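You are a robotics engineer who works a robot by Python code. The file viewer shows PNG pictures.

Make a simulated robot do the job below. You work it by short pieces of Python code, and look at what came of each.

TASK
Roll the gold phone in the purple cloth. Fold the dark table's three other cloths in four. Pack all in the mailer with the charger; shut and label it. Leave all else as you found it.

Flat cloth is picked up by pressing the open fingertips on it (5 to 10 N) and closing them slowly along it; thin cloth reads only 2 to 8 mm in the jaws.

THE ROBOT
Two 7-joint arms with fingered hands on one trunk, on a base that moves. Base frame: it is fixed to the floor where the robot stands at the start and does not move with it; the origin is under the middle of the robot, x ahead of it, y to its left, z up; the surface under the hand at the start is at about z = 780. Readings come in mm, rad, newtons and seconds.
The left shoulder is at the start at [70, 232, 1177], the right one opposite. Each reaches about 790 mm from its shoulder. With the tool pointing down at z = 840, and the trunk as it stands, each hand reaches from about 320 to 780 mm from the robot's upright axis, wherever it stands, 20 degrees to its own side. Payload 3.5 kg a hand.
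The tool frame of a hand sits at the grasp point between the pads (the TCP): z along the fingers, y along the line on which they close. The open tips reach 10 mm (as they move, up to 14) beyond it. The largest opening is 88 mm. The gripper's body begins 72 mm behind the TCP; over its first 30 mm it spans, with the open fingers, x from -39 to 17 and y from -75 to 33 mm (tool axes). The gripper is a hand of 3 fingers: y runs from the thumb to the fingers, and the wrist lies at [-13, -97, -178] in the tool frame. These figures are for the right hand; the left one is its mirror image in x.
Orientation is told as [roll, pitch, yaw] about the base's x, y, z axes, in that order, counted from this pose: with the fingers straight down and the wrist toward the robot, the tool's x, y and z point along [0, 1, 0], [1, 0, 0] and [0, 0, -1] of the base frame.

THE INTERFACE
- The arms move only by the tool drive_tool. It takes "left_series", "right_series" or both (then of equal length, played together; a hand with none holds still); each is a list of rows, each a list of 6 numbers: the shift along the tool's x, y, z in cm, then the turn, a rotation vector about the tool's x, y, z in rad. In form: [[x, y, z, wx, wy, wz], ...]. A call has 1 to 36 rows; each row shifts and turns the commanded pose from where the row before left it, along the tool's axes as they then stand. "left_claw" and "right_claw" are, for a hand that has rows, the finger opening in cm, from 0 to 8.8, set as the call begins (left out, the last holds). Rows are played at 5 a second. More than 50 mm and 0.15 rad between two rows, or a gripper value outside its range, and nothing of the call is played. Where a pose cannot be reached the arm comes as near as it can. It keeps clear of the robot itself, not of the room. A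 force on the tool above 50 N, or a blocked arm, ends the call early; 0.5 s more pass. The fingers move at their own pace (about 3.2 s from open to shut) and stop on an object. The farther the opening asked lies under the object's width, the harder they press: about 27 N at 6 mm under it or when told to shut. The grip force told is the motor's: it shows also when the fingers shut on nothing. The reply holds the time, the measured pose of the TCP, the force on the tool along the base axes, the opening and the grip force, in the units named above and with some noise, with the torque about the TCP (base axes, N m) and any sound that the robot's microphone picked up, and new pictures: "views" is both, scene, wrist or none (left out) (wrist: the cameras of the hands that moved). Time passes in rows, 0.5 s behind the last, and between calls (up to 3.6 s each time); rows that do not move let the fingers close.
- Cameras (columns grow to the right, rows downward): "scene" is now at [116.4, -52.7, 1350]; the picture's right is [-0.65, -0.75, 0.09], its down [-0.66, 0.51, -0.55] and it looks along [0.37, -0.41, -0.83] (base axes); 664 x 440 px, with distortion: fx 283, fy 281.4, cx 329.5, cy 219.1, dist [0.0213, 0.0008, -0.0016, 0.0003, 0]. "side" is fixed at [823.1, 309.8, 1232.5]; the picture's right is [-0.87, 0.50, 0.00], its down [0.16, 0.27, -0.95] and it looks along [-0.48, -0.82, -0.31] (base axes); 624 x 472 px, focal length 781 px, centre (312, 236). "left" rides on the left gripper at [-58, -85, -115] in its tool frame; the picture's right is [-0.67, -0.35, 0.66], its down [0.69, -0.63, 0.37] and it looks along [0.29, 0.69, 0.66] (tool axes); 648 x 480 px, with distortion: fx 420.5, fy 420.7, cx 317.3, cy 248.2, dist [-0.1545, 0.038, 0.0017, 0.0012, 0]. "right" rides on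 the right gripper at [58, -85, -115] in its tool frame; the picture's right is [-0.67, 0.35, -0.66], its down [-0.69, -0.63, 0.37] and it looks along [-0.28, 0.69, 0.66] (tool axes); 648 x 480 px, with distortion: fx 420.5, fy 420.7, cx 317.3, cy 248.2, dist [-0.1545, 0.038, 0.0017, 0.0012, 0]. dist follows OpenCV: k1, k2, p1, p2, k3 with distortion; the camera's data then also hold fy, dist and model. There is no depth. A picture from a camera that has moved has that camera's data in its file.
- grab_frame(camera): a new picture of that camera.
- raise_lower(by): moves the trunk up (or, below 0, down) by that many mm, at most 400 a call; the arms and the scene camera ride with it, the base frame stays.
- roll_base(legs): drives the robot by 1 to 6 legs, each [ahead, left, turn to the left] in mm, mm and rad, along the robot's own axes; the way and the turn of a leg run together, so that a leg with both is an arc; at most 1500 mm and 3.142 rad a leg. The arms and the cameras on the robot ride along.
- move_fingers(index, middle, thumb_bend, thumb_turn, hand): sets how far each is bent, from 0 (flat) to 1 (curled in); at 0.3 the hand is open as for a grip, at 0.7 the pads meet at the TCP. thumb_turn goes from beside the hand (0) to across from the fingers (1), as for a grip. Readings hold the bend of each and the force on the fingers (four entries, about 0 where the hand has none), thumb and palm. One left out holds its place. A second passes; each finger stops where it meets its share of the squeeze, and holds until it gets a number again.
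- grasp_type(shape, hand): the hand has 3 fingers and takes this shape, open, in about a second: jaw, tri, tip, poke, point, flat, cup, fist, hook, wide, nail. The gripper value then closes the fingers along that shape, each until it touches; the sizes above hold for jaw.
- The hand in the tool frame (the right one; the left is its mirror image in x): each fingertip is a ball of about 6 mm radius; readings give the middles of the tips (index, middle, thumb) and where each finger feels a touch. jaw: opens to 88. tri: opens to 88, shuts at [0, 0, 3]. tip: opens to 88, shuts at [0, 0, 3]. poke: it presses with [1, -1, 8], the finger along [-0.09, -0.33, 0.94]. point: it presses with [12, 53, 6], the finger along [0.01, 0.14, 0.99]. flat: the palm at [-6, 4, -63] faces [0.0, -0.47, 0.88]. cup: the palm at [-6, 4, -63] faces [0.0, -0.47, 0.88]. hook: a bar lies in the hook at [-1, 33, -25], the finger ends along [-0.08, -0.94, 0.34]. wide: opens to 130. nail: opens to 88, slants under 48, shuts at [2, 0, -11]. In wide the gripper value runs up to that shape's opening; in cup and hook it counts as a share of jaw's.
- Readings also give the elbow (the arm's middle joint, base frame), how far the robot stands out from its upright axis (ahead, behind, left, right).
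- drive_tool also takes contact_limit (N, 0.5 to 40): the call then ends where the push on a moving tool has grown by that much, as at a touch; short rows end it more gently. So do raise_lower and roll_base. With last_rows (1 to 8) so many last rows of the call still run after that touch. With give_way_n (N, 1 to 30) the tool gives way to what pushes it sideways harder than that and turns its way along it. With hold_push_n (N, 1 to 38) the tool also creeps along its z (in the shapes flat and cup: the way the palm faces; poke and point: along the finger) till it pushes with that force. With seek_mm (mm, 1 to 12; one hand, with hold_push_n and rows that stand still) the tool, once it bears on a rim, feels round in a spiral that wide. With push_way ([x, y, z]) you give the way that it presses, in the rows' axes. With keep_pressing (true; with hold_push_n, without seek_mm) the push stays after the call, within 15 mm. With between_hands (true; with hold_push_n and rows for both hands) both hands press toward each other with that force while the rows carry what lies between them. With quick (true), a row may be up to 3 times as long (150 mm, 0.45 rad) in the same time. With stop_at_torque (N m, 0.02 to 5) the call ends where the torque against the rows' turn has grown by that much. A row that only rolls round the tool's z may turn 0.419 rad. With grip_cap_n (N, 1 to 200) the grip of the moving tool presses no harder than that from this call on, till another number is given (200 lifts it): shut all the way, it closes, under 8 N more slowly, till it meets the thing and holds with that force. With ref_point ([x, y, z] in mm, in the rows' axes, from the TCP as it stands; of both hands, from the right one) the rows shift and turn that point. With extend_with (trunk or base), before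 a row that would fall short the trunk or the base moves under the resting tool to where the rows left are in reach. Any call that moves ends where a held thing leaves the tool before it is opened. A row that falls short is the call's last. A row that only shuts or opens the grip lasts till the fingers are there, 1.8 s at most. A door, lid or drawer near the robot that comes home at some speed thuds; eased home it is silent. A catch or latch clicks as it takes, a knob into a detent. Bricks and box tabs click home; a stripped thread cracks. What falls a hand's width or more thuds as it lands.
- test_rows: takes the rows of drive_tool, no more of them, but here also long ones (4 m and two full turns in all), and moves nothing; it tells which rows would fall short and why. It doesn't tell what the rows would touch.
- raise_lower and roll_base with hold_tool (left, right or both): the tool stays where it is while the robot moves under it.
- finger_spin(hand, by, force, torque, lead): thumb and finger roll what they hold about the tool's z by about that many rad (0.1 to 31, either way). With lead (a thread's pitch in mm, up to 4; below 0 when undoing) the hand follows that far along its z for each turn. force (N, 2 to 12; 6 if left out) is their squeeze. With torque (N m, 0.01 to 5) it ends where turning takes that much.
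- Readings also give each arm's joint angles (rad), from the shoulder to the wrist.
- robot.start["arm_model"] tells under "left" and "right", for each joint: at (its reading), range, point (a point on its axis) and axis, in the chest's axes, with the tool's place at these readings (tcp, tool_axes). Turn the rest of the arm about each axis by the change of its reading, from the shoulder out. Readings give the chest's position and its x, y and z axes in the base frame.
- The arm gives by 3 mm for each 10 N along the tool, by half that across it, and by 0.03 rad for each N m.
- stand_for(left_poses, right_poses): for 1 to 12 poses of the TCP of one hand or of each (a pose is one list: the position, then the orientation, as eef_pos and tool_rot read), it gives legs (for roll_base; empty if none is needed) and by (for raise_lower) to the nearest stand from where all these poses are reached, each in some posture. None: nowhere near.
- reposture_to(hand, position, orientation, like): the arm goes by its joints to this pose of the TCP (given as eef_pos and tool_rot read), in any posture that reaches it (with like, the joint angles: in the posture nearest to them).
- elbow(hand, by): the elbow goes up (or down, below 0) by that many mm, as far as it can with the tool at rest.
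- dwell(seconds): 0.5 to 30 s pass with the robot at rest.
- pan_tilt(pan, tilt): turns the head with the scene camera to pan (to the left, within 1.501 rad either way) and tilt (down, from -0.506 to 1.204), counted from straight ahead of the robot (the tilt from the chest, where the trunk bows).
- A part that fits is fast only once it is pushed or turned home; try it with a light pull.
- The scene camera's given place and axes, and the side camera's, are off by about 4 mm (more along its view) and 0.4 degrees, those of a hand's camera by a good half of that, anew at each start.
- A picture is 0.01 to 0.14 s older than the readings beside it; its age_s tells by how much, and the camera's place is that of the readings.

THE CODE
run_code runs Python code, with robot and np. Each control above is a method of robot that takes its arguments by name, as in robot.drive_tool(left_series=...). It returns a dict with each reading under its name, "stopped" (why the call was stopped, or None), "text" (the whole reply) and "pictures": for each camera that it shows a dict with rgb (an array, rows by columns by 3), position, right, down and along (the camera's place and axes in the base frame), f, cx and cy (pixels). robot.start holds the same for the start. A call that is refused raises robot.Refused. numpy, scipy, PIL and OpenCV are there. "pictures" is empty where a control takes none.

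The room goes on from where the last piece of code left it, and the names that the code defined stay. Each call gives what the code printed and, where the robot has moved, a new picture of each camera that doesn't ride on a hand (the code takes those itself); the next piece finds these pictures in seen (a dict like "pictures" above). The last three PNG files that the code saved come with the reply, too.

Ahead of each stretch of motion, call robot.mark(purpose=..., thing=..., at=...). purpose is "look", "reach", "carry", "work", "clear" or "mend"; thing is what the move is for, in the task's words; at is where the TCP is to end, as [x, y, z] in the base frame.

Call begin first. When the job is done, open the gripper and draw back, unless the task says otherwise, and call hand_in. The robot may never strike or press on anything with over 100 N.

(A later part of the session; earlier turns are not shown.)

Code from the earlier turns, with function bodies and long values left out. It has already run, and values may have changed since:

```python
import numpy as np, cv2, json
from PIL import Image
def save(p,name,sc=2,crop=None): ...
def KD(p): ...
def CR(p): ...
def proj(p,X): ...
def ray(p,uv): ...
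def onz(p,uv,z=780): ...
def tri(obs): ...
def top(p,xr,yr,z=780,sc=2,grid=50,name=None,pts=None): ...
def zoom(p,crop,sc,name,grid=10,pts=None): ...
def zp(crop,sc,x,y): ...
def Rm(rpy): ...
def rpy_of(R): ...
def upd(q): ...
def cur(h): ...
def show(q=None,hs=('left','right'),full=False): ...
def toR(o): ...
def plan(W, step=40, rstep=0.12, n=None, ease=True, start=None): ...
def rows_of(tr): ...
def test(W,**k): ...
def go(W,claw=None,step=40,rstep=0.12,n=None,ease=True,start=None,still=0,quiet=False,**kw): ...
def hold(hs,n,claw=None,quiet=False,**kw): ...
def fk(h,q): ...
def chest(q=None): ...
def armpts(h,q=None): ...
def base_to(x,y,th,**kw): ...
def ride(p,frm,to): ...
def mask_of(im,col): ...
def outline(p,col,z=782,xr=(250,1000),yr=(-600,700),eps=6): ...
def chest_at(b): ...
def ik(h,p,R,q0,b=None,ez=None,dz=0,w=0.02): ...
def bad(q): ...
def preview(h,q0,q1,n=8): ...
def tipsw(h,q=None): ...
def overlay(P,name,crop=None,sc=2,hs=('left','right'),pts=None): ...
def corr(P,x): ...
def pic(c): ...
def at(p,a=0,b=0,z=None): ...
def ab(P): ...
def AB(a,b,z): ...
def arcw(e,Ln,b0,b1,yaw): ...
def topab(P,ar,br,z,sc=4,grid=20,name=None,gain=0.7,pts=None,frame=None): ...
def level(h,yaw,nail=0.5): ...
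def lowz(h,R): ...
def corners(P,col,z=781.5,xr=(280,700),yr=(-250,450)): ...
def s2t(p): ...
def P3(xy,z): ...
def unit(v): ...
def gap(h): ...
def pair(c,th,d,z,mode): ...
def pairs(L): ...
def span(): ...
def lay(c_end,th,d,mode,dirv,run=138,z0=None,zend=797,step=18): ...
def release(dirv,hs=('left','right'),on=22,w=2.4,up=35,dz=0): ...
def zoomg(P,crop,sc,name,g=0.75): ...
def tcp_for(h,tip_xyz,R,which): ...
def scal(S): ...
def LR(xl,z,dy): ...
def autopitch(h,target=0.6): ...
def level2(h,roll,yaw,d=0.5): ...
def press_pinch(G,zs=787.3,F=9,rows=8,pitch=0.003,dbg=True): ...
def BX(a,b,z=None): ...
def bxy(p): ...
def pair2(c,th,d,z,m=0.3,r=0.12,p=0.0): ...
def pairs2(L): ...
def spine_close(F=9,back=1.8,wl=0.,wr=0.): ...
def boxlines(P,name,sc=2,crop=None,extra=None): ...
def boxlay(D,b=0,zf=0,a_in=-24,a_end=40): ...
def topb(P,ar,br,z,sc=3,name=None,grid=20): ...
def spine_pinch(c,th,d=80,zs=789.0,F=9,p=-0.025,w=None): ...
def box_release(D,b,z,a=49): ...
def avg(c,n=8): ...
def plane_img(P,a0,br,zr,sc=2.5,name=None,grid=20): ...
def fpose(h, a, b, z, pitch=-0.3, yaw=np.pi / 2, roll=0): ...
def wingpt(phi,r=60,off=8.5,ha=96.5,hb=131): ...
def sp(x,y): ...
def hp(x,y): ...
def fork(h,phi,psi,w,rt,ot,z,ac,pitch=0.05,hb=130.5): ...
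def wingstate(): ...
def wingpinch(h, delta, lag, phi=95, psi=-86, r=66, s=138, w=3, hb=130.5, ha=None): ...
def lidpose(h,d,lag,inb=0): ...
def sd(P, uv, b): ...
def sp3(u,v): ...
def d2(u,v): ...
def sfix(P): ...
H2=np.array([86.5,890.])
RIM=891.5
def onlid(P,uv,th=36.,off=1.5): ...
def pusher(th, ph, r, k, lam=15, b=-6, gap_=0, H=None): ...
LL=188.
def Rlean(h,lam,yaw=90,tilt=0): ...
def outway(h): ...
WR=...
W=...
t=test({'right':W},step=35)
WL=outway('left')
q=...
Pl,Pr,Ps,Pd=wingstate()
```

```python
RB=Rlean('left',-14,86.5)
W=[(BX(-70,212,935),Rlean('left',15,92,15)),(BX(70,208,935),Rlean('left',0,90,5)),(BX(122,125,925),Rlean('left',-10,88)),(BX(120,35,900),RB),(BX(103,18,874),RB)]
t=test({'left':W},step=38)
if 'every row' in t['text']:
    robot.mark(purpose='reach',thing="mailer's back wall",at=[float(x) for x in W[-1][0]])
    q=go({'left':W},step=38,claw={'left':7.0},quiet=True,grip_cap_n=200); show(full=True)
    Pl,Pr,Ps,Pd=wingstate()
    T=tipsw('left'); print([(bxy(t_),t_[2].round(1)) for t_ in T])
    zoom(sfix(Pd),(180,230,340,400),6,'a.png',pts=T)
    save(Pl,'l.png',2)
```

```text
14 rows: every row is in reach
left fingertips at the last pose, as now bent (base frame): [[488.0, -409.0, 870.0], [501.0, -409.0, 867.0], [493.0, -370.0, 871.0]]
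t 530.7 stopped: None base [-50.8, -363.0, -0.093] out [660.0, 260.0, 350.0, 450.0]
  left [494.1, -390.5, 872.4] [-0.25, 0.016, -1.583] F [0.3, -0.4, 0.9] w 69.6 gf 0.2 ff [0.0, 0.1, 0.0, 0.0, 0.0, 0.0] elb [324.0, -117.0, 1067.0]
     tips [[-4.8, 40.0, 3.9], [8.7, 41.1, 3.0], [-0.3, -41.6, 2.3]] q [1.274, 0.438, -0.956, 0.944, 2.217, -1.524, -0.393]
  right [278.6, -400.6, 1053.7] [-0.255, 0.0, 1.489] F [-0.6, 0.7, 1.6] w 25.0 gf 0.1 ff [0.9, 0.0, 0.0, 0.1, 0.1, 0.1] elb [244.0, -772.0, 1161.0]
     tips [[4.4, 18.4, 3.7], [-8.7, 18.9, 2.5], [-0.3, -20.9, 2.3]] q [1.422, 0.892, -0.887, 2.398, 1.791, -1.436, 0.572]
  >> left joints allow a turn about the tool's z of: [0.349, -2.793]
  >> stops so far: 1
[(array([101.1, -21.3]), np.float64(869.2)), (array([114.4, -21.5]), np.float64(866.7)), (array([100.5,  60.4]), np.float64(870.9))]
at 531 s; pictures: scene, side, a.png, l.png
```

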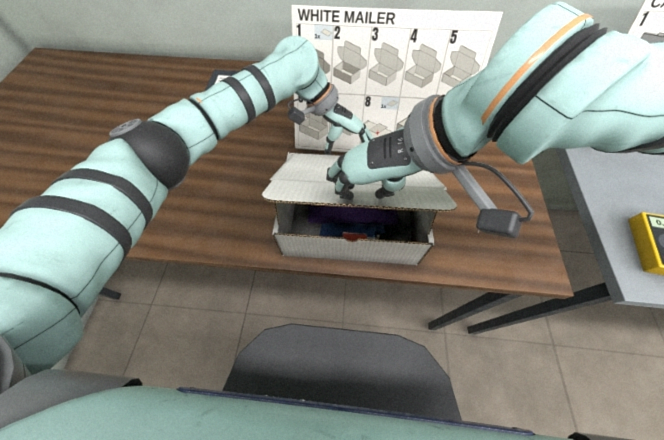

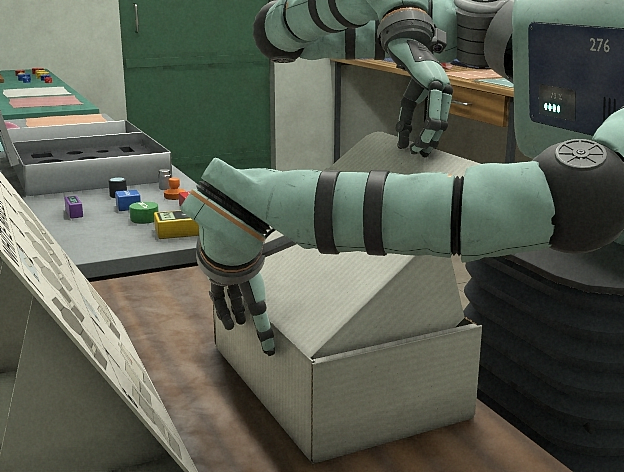

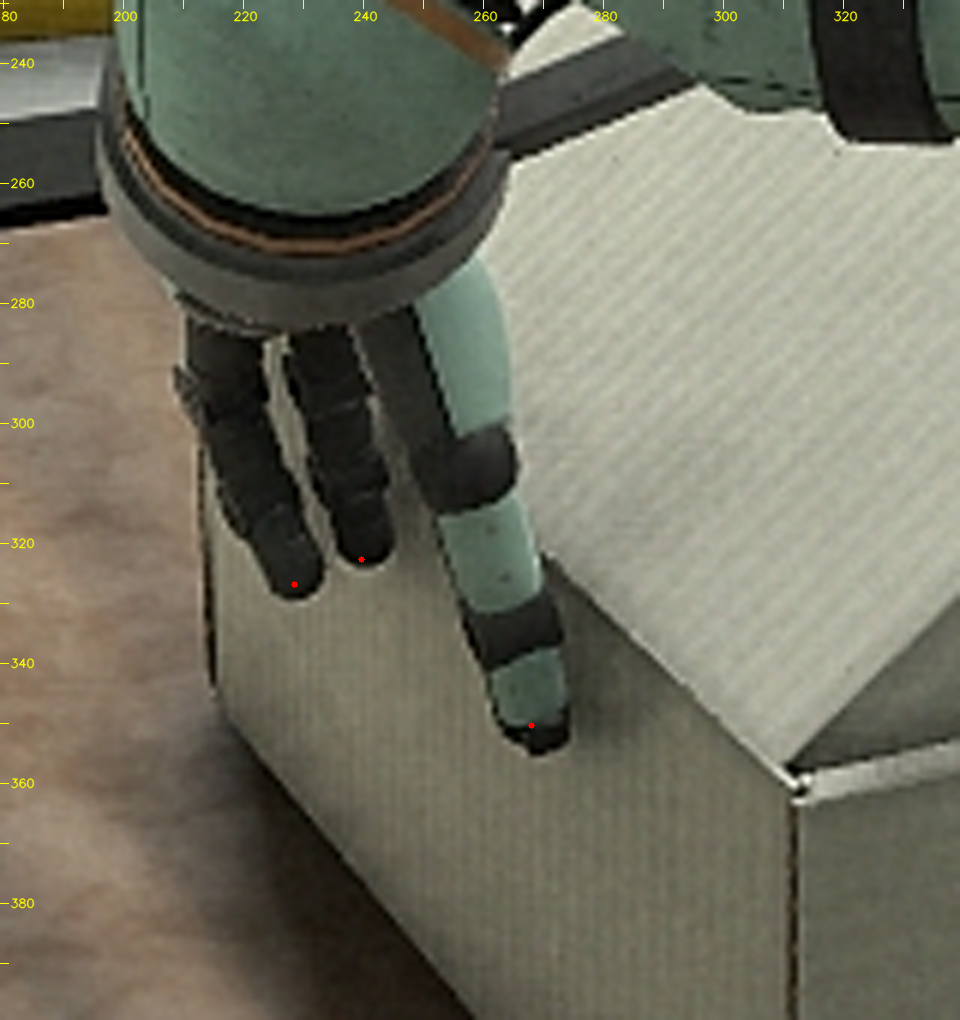

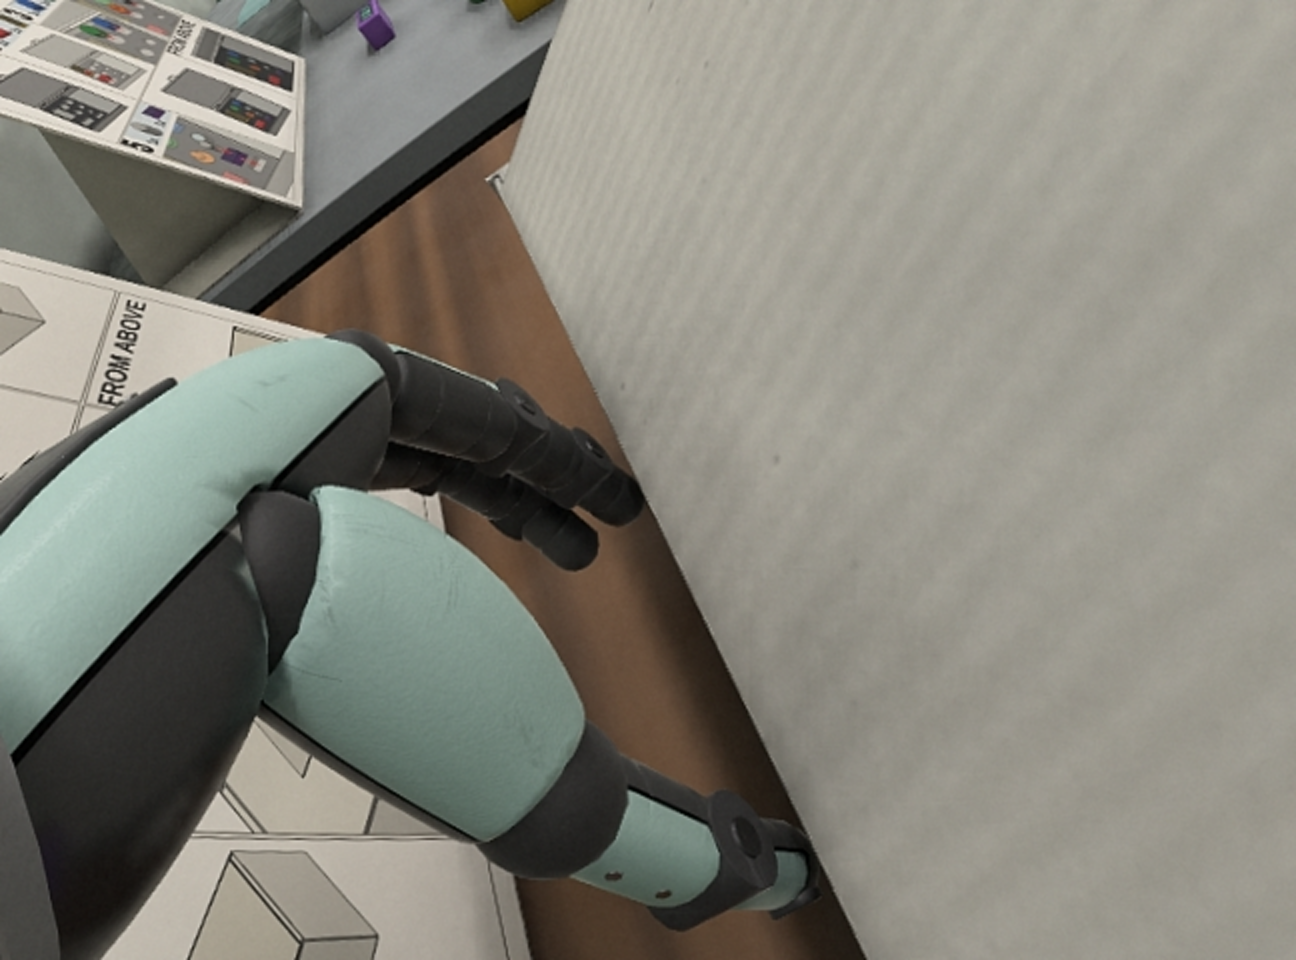

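```python
print([bxy(x) for x in onz(Pl,[d2(501,196),d2(600,400),d2(680,568),d2(770,757),d2(865,958)],891.5)])
Pr=avg('right',4)
def flapmodel(th,ph,H=None,FL=81.):
    H=H2 if H is None else H
    t=np.radians(th); ps=np.radians(th-ph)
    C=H+LL*np.array([-np.cos(t),np.sin(t)]); Tp=C+FL*np.array([-np.cos(ps),np.sin(ps)])
    return C,Tp
C,Tp=flapmodel(37,0); print(C,Tp)
pts=[BX(Tp[0],b,Tp[1]) for b in (-60,-20,20,60,100)]+[BX(-104,b,RIM) for b in (-13,10,60,140)]
zoom(Pr,(40,100,420,480),3,'a.png',pts=pts)
```

```text
[array([  92.9, -130.8]), array([ 91.6, -29.3]), array([91.3, 17. ]), array([91. , 52.6]), array([90.8, 80.8])]
[ -63.64347589 1003.14122435] [-128.3329522  1051.88824123]
at 531 s; pictures: a.png
```

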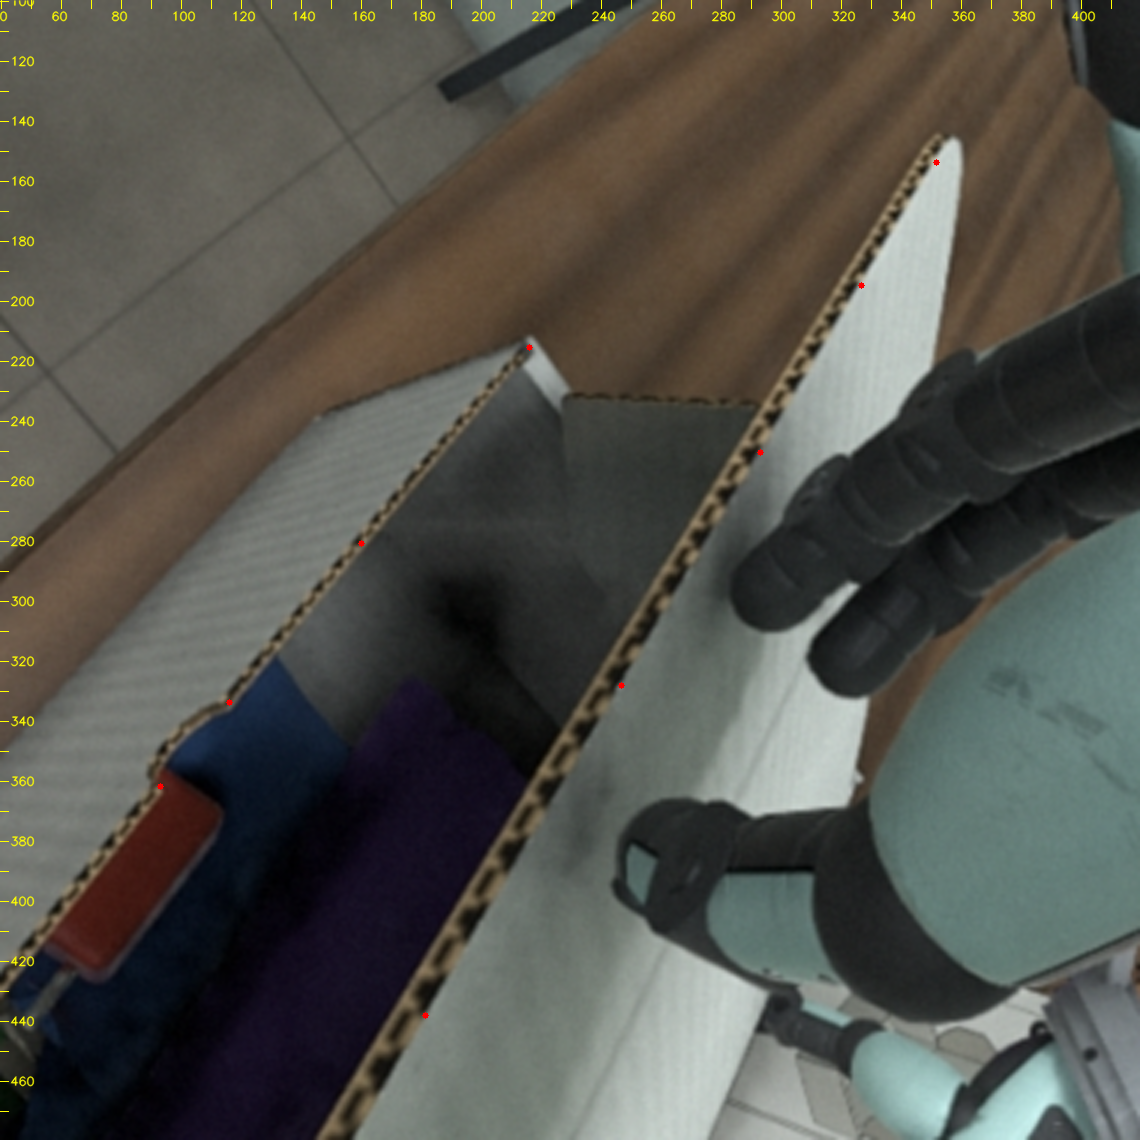

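```python
H2=np.array([88.,890.]); LL=189.5
TIPS_SHUT=np.array([[4.4,18.4,3.7],[-8.7,18.9,2.5],[-0.3,-20.9,2.3]])
def roll_path(th,ph,dr=0,**k):
    ps=th-ph
    if ps>-20.3: return pusher(th,ph,71+dr-6*np.radians(36.5-ps),0,b=13-6,**k)
    return pusher(th,ph,51.9+dr-6*np.radians(-20.3-ps),1,b=13-6,**k)
for ph in (0,20,40,56,58,80,105): p,R=roll_path(36.5,ph); print(ph,bxy(p),p[2].round(1))
print(bxy(cur('right')[0]),cur('right')[0][2])
WRr=[roll_path(36.5,ph) for ph in (8,20,32,44,56,68)]
pB=BX(100,18,873.5)
W={'right':WRr,'left':[(pB,RB)]*len(WRr)}
t=test(W,step=8)
if 'every row' in t['text']:
    robot.mark(purpose='work',thing="mailer's front flap",at=[float(x) for x in WRr[-1][0]])
    q=go(W,step=8,quiet=True); show(full=True); print(q['right_touch'],q['left_touch'])
    Pl,Pr,Ps,Pd=wingstate()
    C,Tp=flapmodel(36.5,68)
    pts=[BX(Tp[0],b,Tp[1]) for b in (-60,-20,20,60,100)]+[BX(C[0],b,C[1]) for b in (-130,-60,60,130)]
    zoom(sfix(Pd),(280,90,540,400),4,'a.png',pts=pts)
    zoom(Pr,(0,0,648,480),2,'b.png',pts=pts,grid=50)
```

```text
0 [-113.7   -5.4] 1055.7
20 [-125.    -5.4] 1034.2
40 [-128.2   -5.4] 1010.8
56 [-124.9   -5.4] 992.8
58 [-124.3   -5.9] 990.9
80 [-114.4   -5.9] 974.3
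105 [-97.5  -5.9] 962.0
[-110.    -7.7] 1053.7
12 rows: every row is in reach
left fingertips at the last pose, as now bent (base frame): [[483.0, -431.0, 870.0], [497.0, -432.0, 868.0], [490.0, -349.0, 872.0]]
right fingertips at the last pose, as now bent (base frame): [[266.0, -379.0, 978.0], [279.0, -379.0, 982.0], [268.0, -417.0, 980.0]]
t 534.3 stopped: None base [-50.8, -363.0, -0.093] out [650.0, 260.0, 360.0, 450.0]
  left [489.9, -390.7, 873.5] [-0.241, 0.017, -1.585] F [0.7, -0.6, 2.0] w 68.4 gf 2.1 ff [0.5, 0.0, 0.0, 0.0, 0.3, 0.1] elb [323.0, -112.0, 1066.0]
     tips [[-5.3, 37.9, 4.3], [9.3, 38.5, 3.0], [0.5, -37.1, 2.1]] q [1.264, 0.456, -0.96, 0.993, 2.201, -1.506, -0.374]
  right [268.5, -397.5, 982.6] [-0.264, -0.002, 1.489] F [-1.6, 0.7, 1.2] w 27.2 gf 0.1 ff [0.7, 0.0, 0.1, 0.0, 0.1, 0.1] elb [235.0, -772.0, 1104.0]
     tips [[4.9, 19.6, 3.6], [-8.7, 18.9, 2.5], [-0.3, -20.9, 2.3]] q [1.244, 0.838, -1.007, 2.452, 1.503, -1.41, 0.579]
  >> left joints allow a turn about the tool's z of: [0.349, -2.793]
  >> right joints allow a turn about the tool's z of: [0.175, -4.712]
  >> stops so far: 1
[[8.9, 20.3, 9.9], None, None] [[-10.6, 37.8, 5.1], None, None]
at 534 s; pictures: scene, side, a.png, b.png
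```

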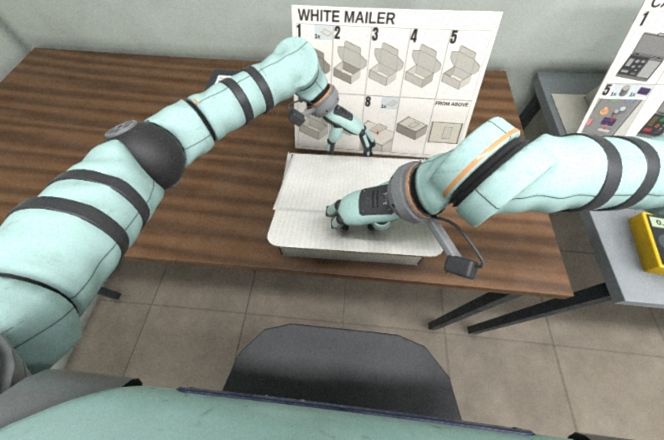

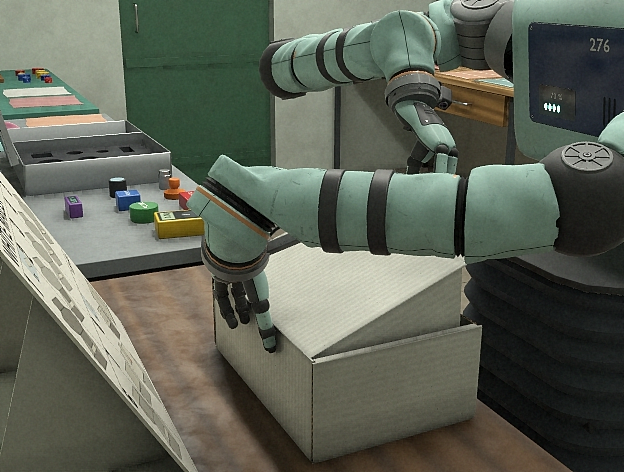

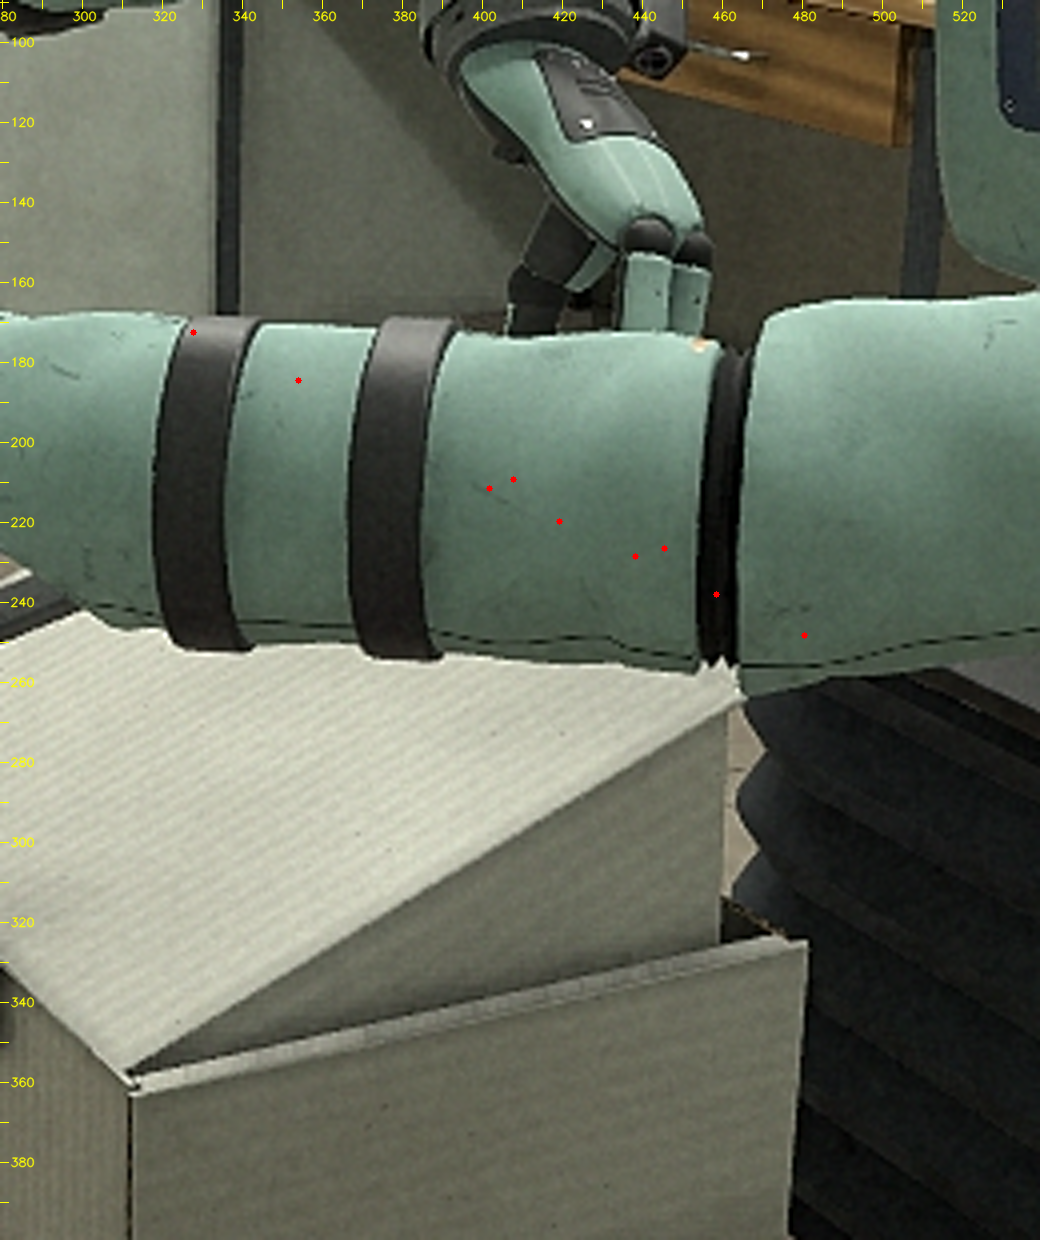

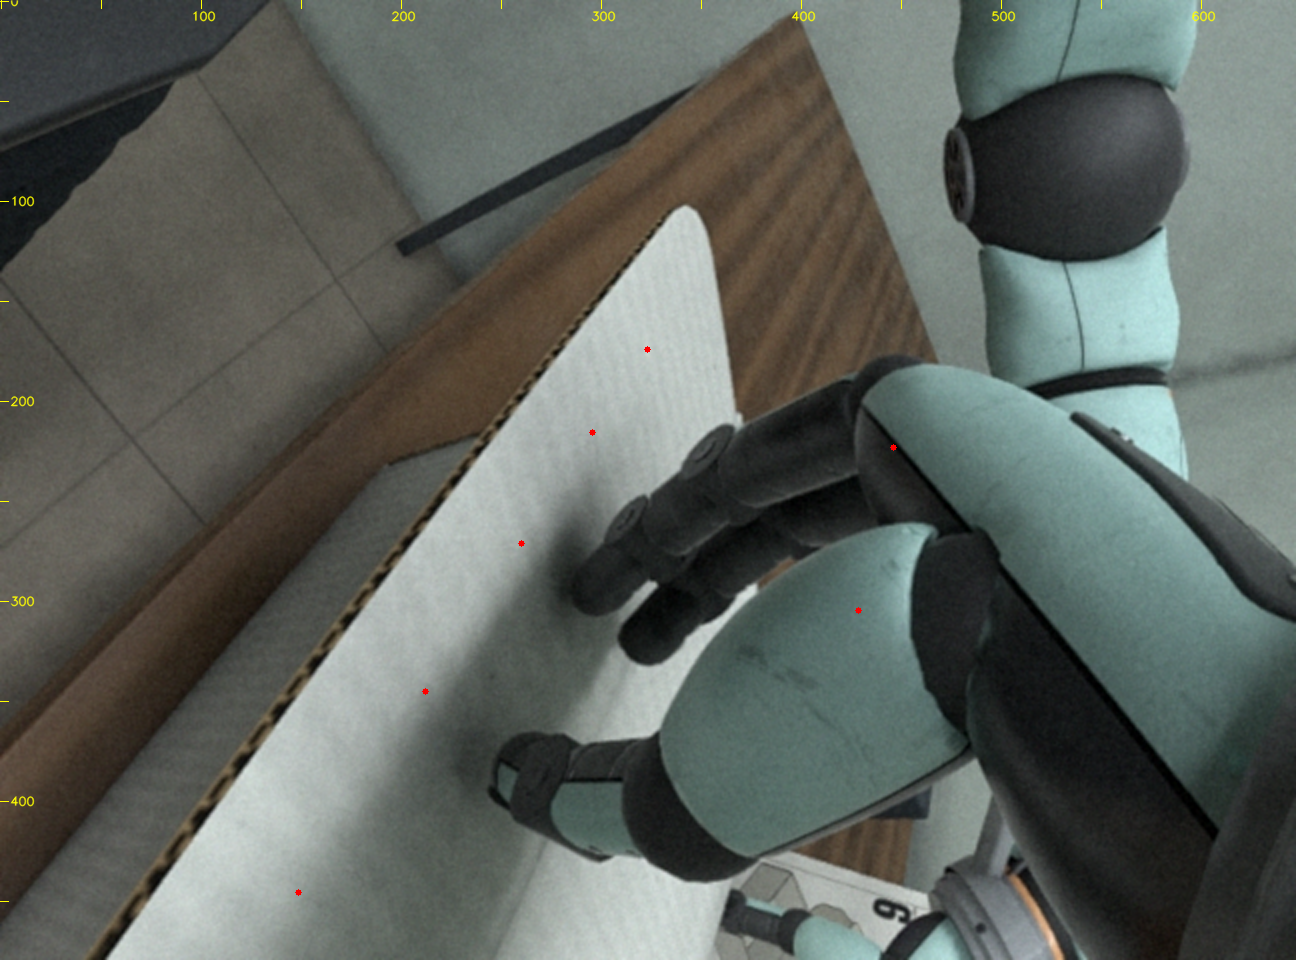

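```python
def lidang(P,uv):
    a,z=sd(P,uv,131.5); return round(np.degrees(np.arctan2(z-891.5,H2[0]-a)),1),a,z
print(lidang(sfix(Pd),(465.5,264)),lidang(sfix(Pd),(390,309.5)),lidang(sfix(Pd),(310,358)))
LL=188.5
def pth(th,ph,r0=73.,**k):
    ps=th-ph
    if ps>-20.3: return pusher(th,ph,r0-6*np.radians(-ps),0,b=7,**k)
    return pusher(th,ph,r0-2.1-13.1-6*np.radians(-20.3-ps),1,b=7,**k)
WRr=[pusher(17,3,58,0,b=7),pusher(9,3,70,0,b=7),pth(2,3),pth(1.5,18),pth(2,35)]
for p,R in WRr: print(bxy(p),p[2].round(1))
full=WRr+[pth(*x) for x in [(3,50),(6,70),(10,81),(15,88),(20,93),(27,99),(28,107),(20,104)]]
for p,R in full[5:]: print('  ',bxy(p),p[2].round(1))
t=test({'right':full},step=14)
```

```text
(np.float64(20.9), np.float64(-90.6), np.float64(959.6)) (np.float64(20.7), np.float64(-1.8), np.float64(925.5)) (np.float64(-6.3), np.float64(86.2), np.float64(891.3))
[-143.4   -5.4] 971.1
[-163.7   -5.4] 939.0
[-170.1   -5.4] 907.5
[-167.6   -5.4] 886.6
[-160.9   -5.9] 872.3
   [-152.3   -5.9] 864.9
   [-138.6   -5.9] 865.3
   [-130.9   -5.9] 875.7
   [-125.6   -5.9] 891.1
   [-120.6   -5.9] 906.8
   [-112.3   -5.9] 928.2
   [-104.7   -5.9] 929.4
   [-111.    -5.9] 904.6
23 rows: right hand would fall short: row 9 (row 9: the arm would meet the robot's body; short by 13.0 mm and 0.0 rad; another posture of the arm reaches the last pose; with extend_with the robot looks for a place from which the rows are in reach)
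right fingertips at the last pose, as now bent (base frame): [[275.0, -379.0, 901.0], [289.0, -380.0, 904.0], [277.0, -418.0, 902.0]]
at 534 s; pictures: scene, side
```

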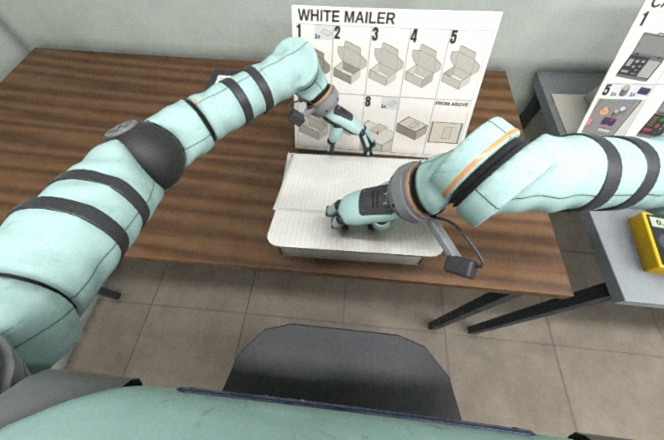

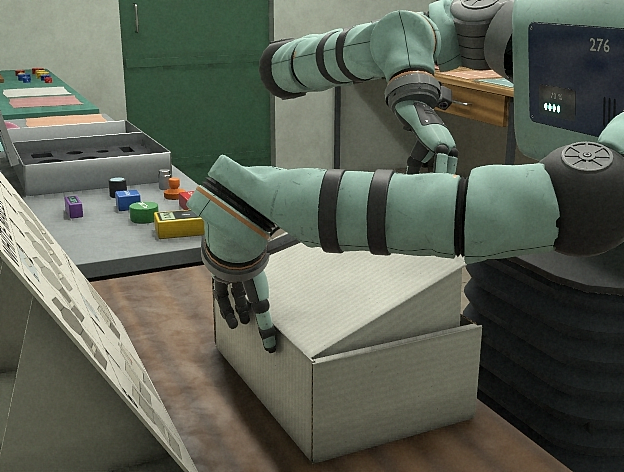

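```python
def pm(th,ph,lam,r0=72.,b=-1.5,**k):
    rel=(ph-th)-(lam+8)
    return pusher(th,ph,r0-6*np.radians(rel),1,lam=lam,b=b-6,**k)
WRr=[pusher(16,2,56,0,lam=9,b=3),pusher(8,2,72,0,lam=0,b=-3),pm(2,2,-8),pm(1.5,18,-6),pm(2,35,-3)]
rest=[pm(*x) for x in [(3,50,0),(6,70,4),(10,81,7),(15,88,9),(20,93,10),(27,99,10),(28,107,12),(22,105,12)]]
for p,R in WRr+rest: print(bxy(p),p[2].round(1))
t=test({'right':WRr+rest},step=14)
```

```text
[-142.    -9.4] 967.1
[-165.1  -15.4] 934.9
[-180.7  -20.4] 907.8
[-178.5  -20.4] 885.5
[-171.   -20.4] 868.2
[-160.7  -20.4] 857.8
[-144.2  -20.4] 855.1
[-135.2  -20.4] 864.1
[-129.6  -20.4] 878.8
[-124.7  -20.4] 894.3
[-116.6  -20.4] 915.7
[-107.4  -20.4] 916.0
[-111.2  -20.4] 897.2
23 rows: every row is in reach
right fingertips at the last pose, as now bent (base frame): [[274.0, -394.0, 893.0], [287.0, -395.0, 896.0], [276.0, -433.0, 894.0]]
at 534 s; pictures: scene, side
```

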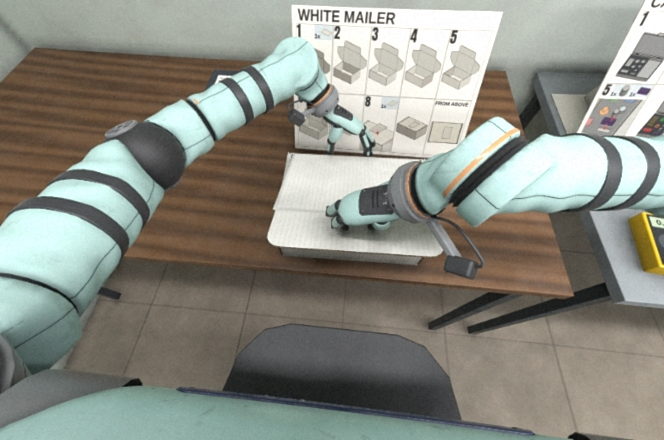

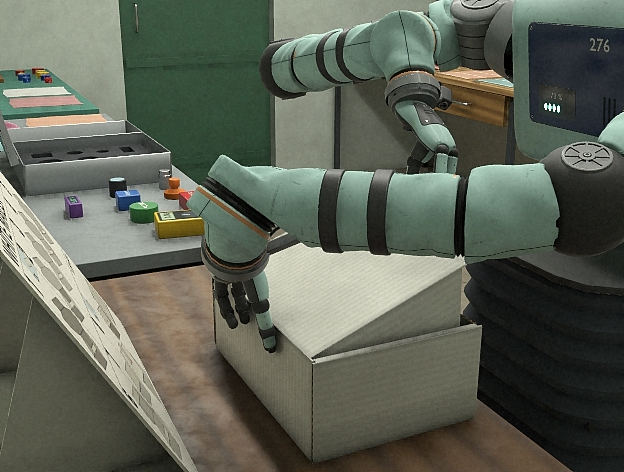

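```python
WRr=[pusher(16,2,56,0,lam=9,b=3),pusher(8,2,70,0,lam=0,b=-3),pm(2,2,-8,69),pm(1.5,12,-7,69),pm(1.5,24,-5,69)]
robot.mark(purpose='work',thing="mailer's front flap",at=[float(x) for x in WRr[-1][0]])
q=go({'right':WRr},step=11,quiet=True); show(full=True); print(q['right_touch'],q['left_touch'])
def look(th,ph):
    global Pl,Pr,Ps,Pd
    Pl,Pr,Ps,Pd=wingstate()
    C,Tp=flapmodel(th,ph)
    pts=[BX(Tp[0],b,Tp[1]) for b in (-60,-20,20,60,100)]+[BX(C[0],b,C[1]) for b in (-130,-60,60,130)]
    zoom(sfix(Pd),(280,220,570,472),4,'a.png',pts=pts)
    zoom(Pr,(0,0,648,480),2,'b.png',pts=pts,grid=50)
look(1.5,24)
```

```text
t 537.6 stopped: None base [-50.8, -363.0, -0.093] out [650.0, 260.0, 360.0, 470.0]
  left [489.7, -390.7, 873.5] [-0.241, 0.016, -1.585] F [0.4, 0.3, 0.4] w 60.4 gf 4.8 ff [0.4, 0.0, 0.0, 0.1, 0.4, 0.0] elb [323.0, -112.0, 1066.0]
     tips [[-4.2, 33.0, 3.5], [9.3, 37.0, 3.7], [-0.5, -29.3, 4.2]] q [1.265, 0.456, -0.96, 0.99, 2.201, -1.508, -0.375]
  right [213.1, -407.5, 881.5] [0.087, 0.002, 1.501] F [-2.6, 0.1, 6.5] w 25.6 gf 0.1 ff [0.1, 5.8, 0.1, 0.1, 0.0, 0.0] elb [191.0, -788.0, 1032.0]
     tips [[5.3, 19.0, 3.8], [-8.6, 18.4, 2.8], [0.3, -20.1, 2.0]] q [0.956, 0.829, -1.114, 2.358, 1.522, -1.258, 0.384]
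  >> right joints allow a turn about the tool's z of: [0.524, -4.712]
  >> stops so far: 1
[None, [-12.0, 15.9, 9.1], None] [[-9.1, 33.6, 4.9], None, [-5.6, -28.4, 5.1]]
at 538 s; pictures: scene, side, a.png, b.png
```

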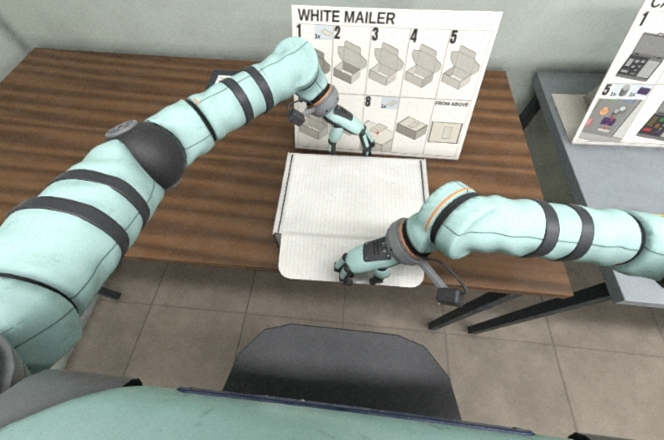

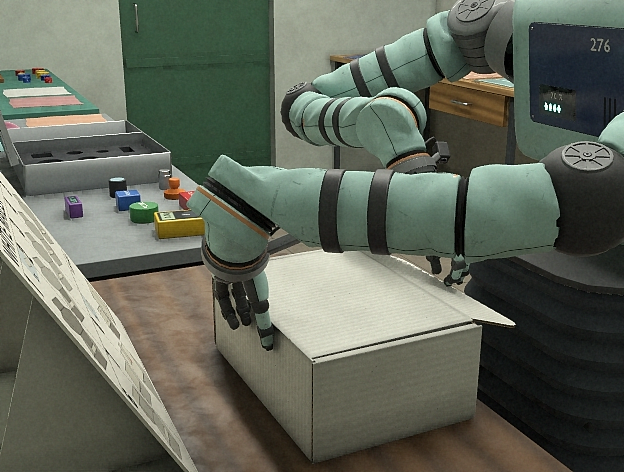

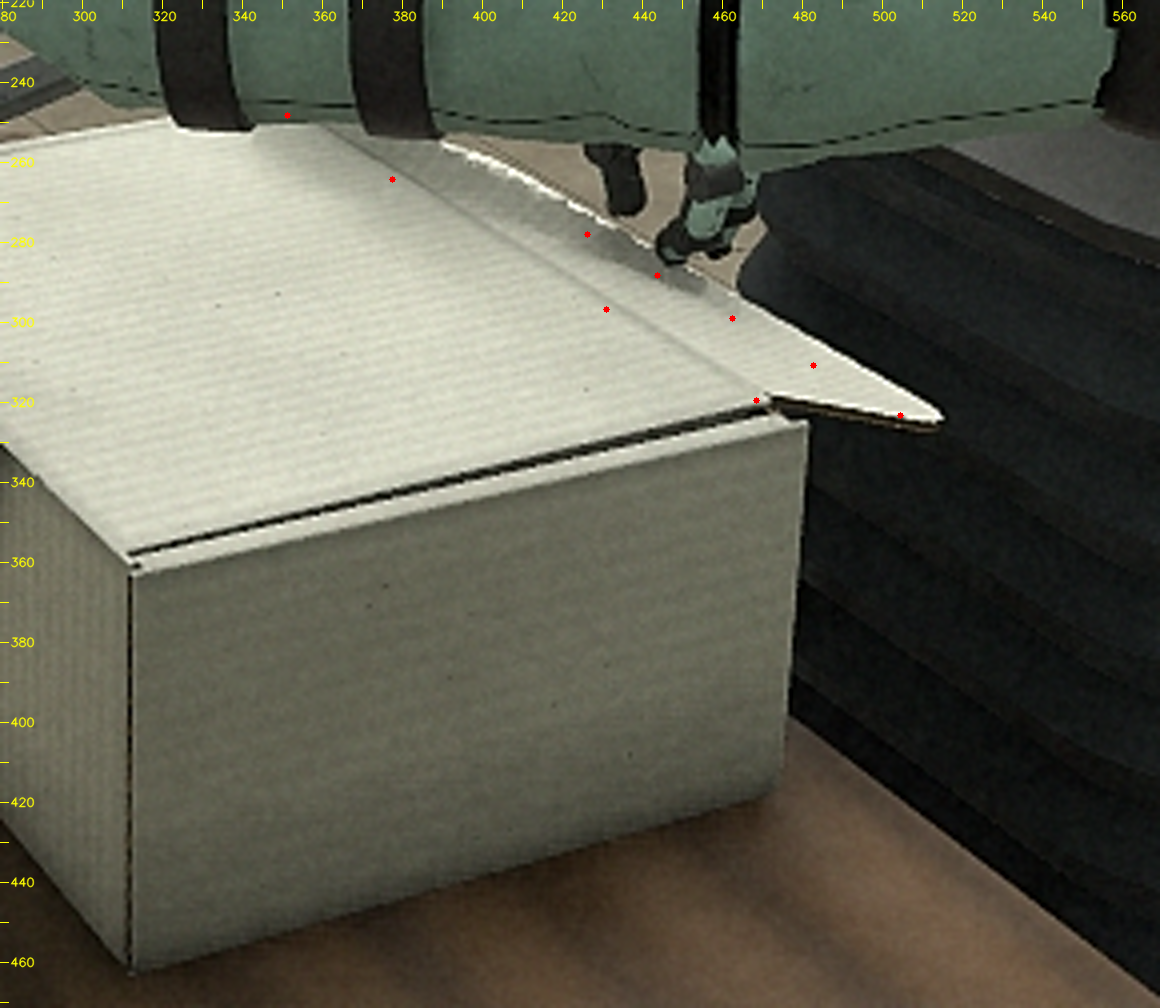

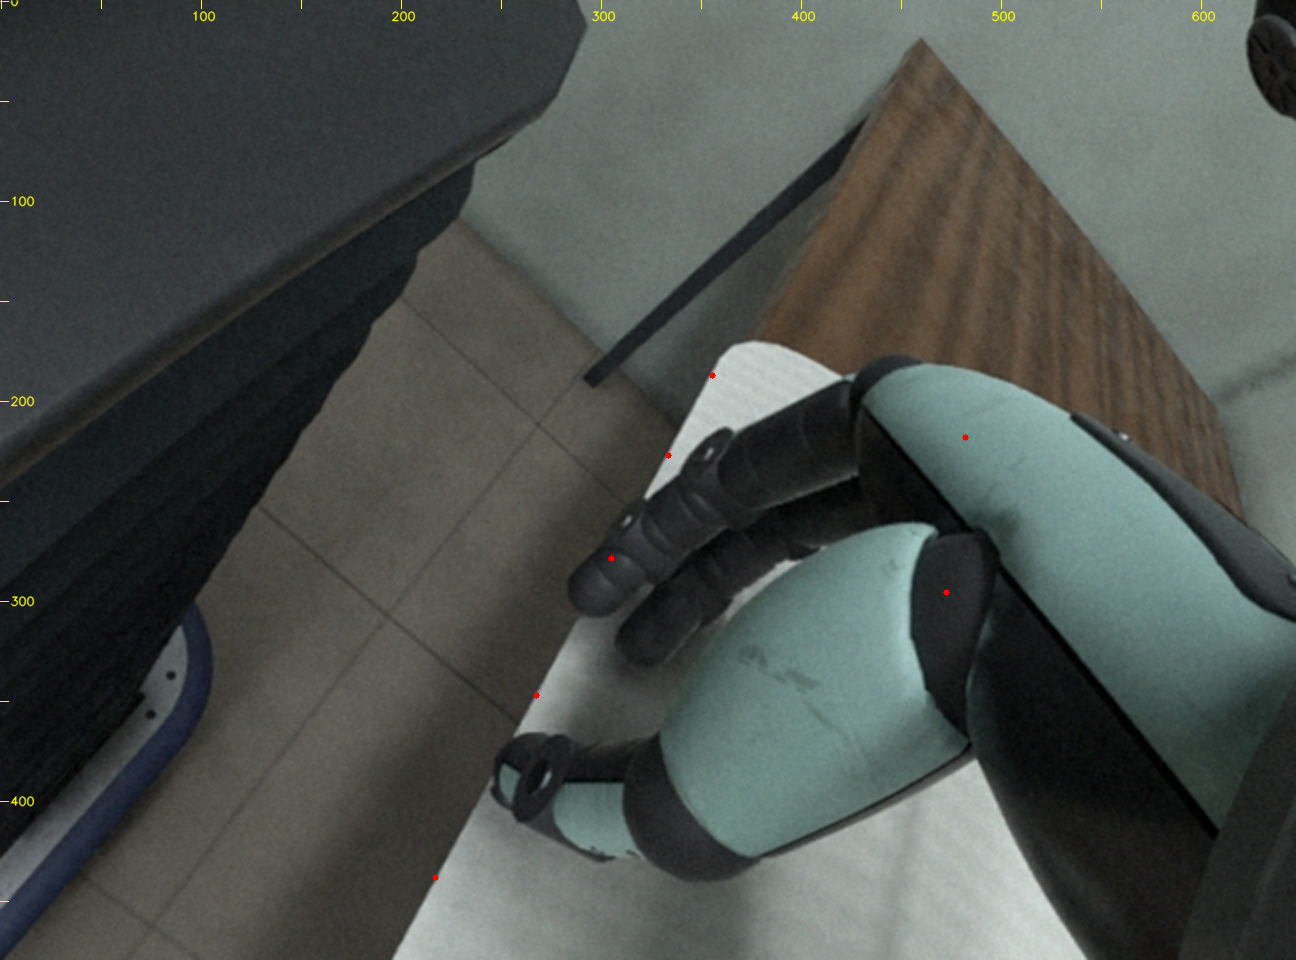

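```python
WRr=[pm(*x,69) for x in [(2,35,-3),(3,50,0),(4.5,62,2),(6.5,71,4)]]
robot.mark(purpose='work',thing="mailer's front flap",at=[float(x) for x in WRr[-1][0]])
q=go({'right':WRr},step=8,quiet=True); show(full=True); print(q['right_touch'],q['left_touch'])
look(6.5,71)
```

```text
t 539.6 stopped: None base [-50.8, -363.0, -0.093] out [650.0, 260.0, 350.0, 470.0]
  left [490.9, -390.6, 873.9] [-0.237, 0.018, -1.585] F [5.0, -0.7, 0.2] w 65.0 gf 4.5 ff [4.1, 0.0, 0.0, 0.1, 1.3, 0.0] elb [324.0, -113.0, 1066.0]
     tips [[-3.2, 37.2, 3.7], [8.7, 37.8, 3.6], [2.0, -33.4, 3.7]] q [1.269, 0.452, -0.96, 0.983, 2.203, -1.511, -0.379]
  right [243.0, -410.9, 857.8] [-0.058, -0.003, 1.496] F [-7.8, 0.2, 0.9] w 26.0 gf 0.0 ff [0.1, 7.9, 0.0, 0.0, 0.0, 0.0] elb [178.0, -788.0, 1013.0]
     tips [[5.3, 19.0, 3.8], [-9.1, 20.1, 3.8], [0.3, -20.1, 2.0]] q [0.883, 0.812, -1.105, 2.313, 1.349, -1.243, 0.29]
  >> right joints allow a turn about the tool's z of: [2.094, -4.538]
  >> stops so far: 1
[None, [-12.0, 19.5, 9.7], None] [[-7.3, 37.5, 6.0], None, [-2.6, -33.9, 4.7]]
at 540 s; pictures: scene, side, a.png, b.png
```

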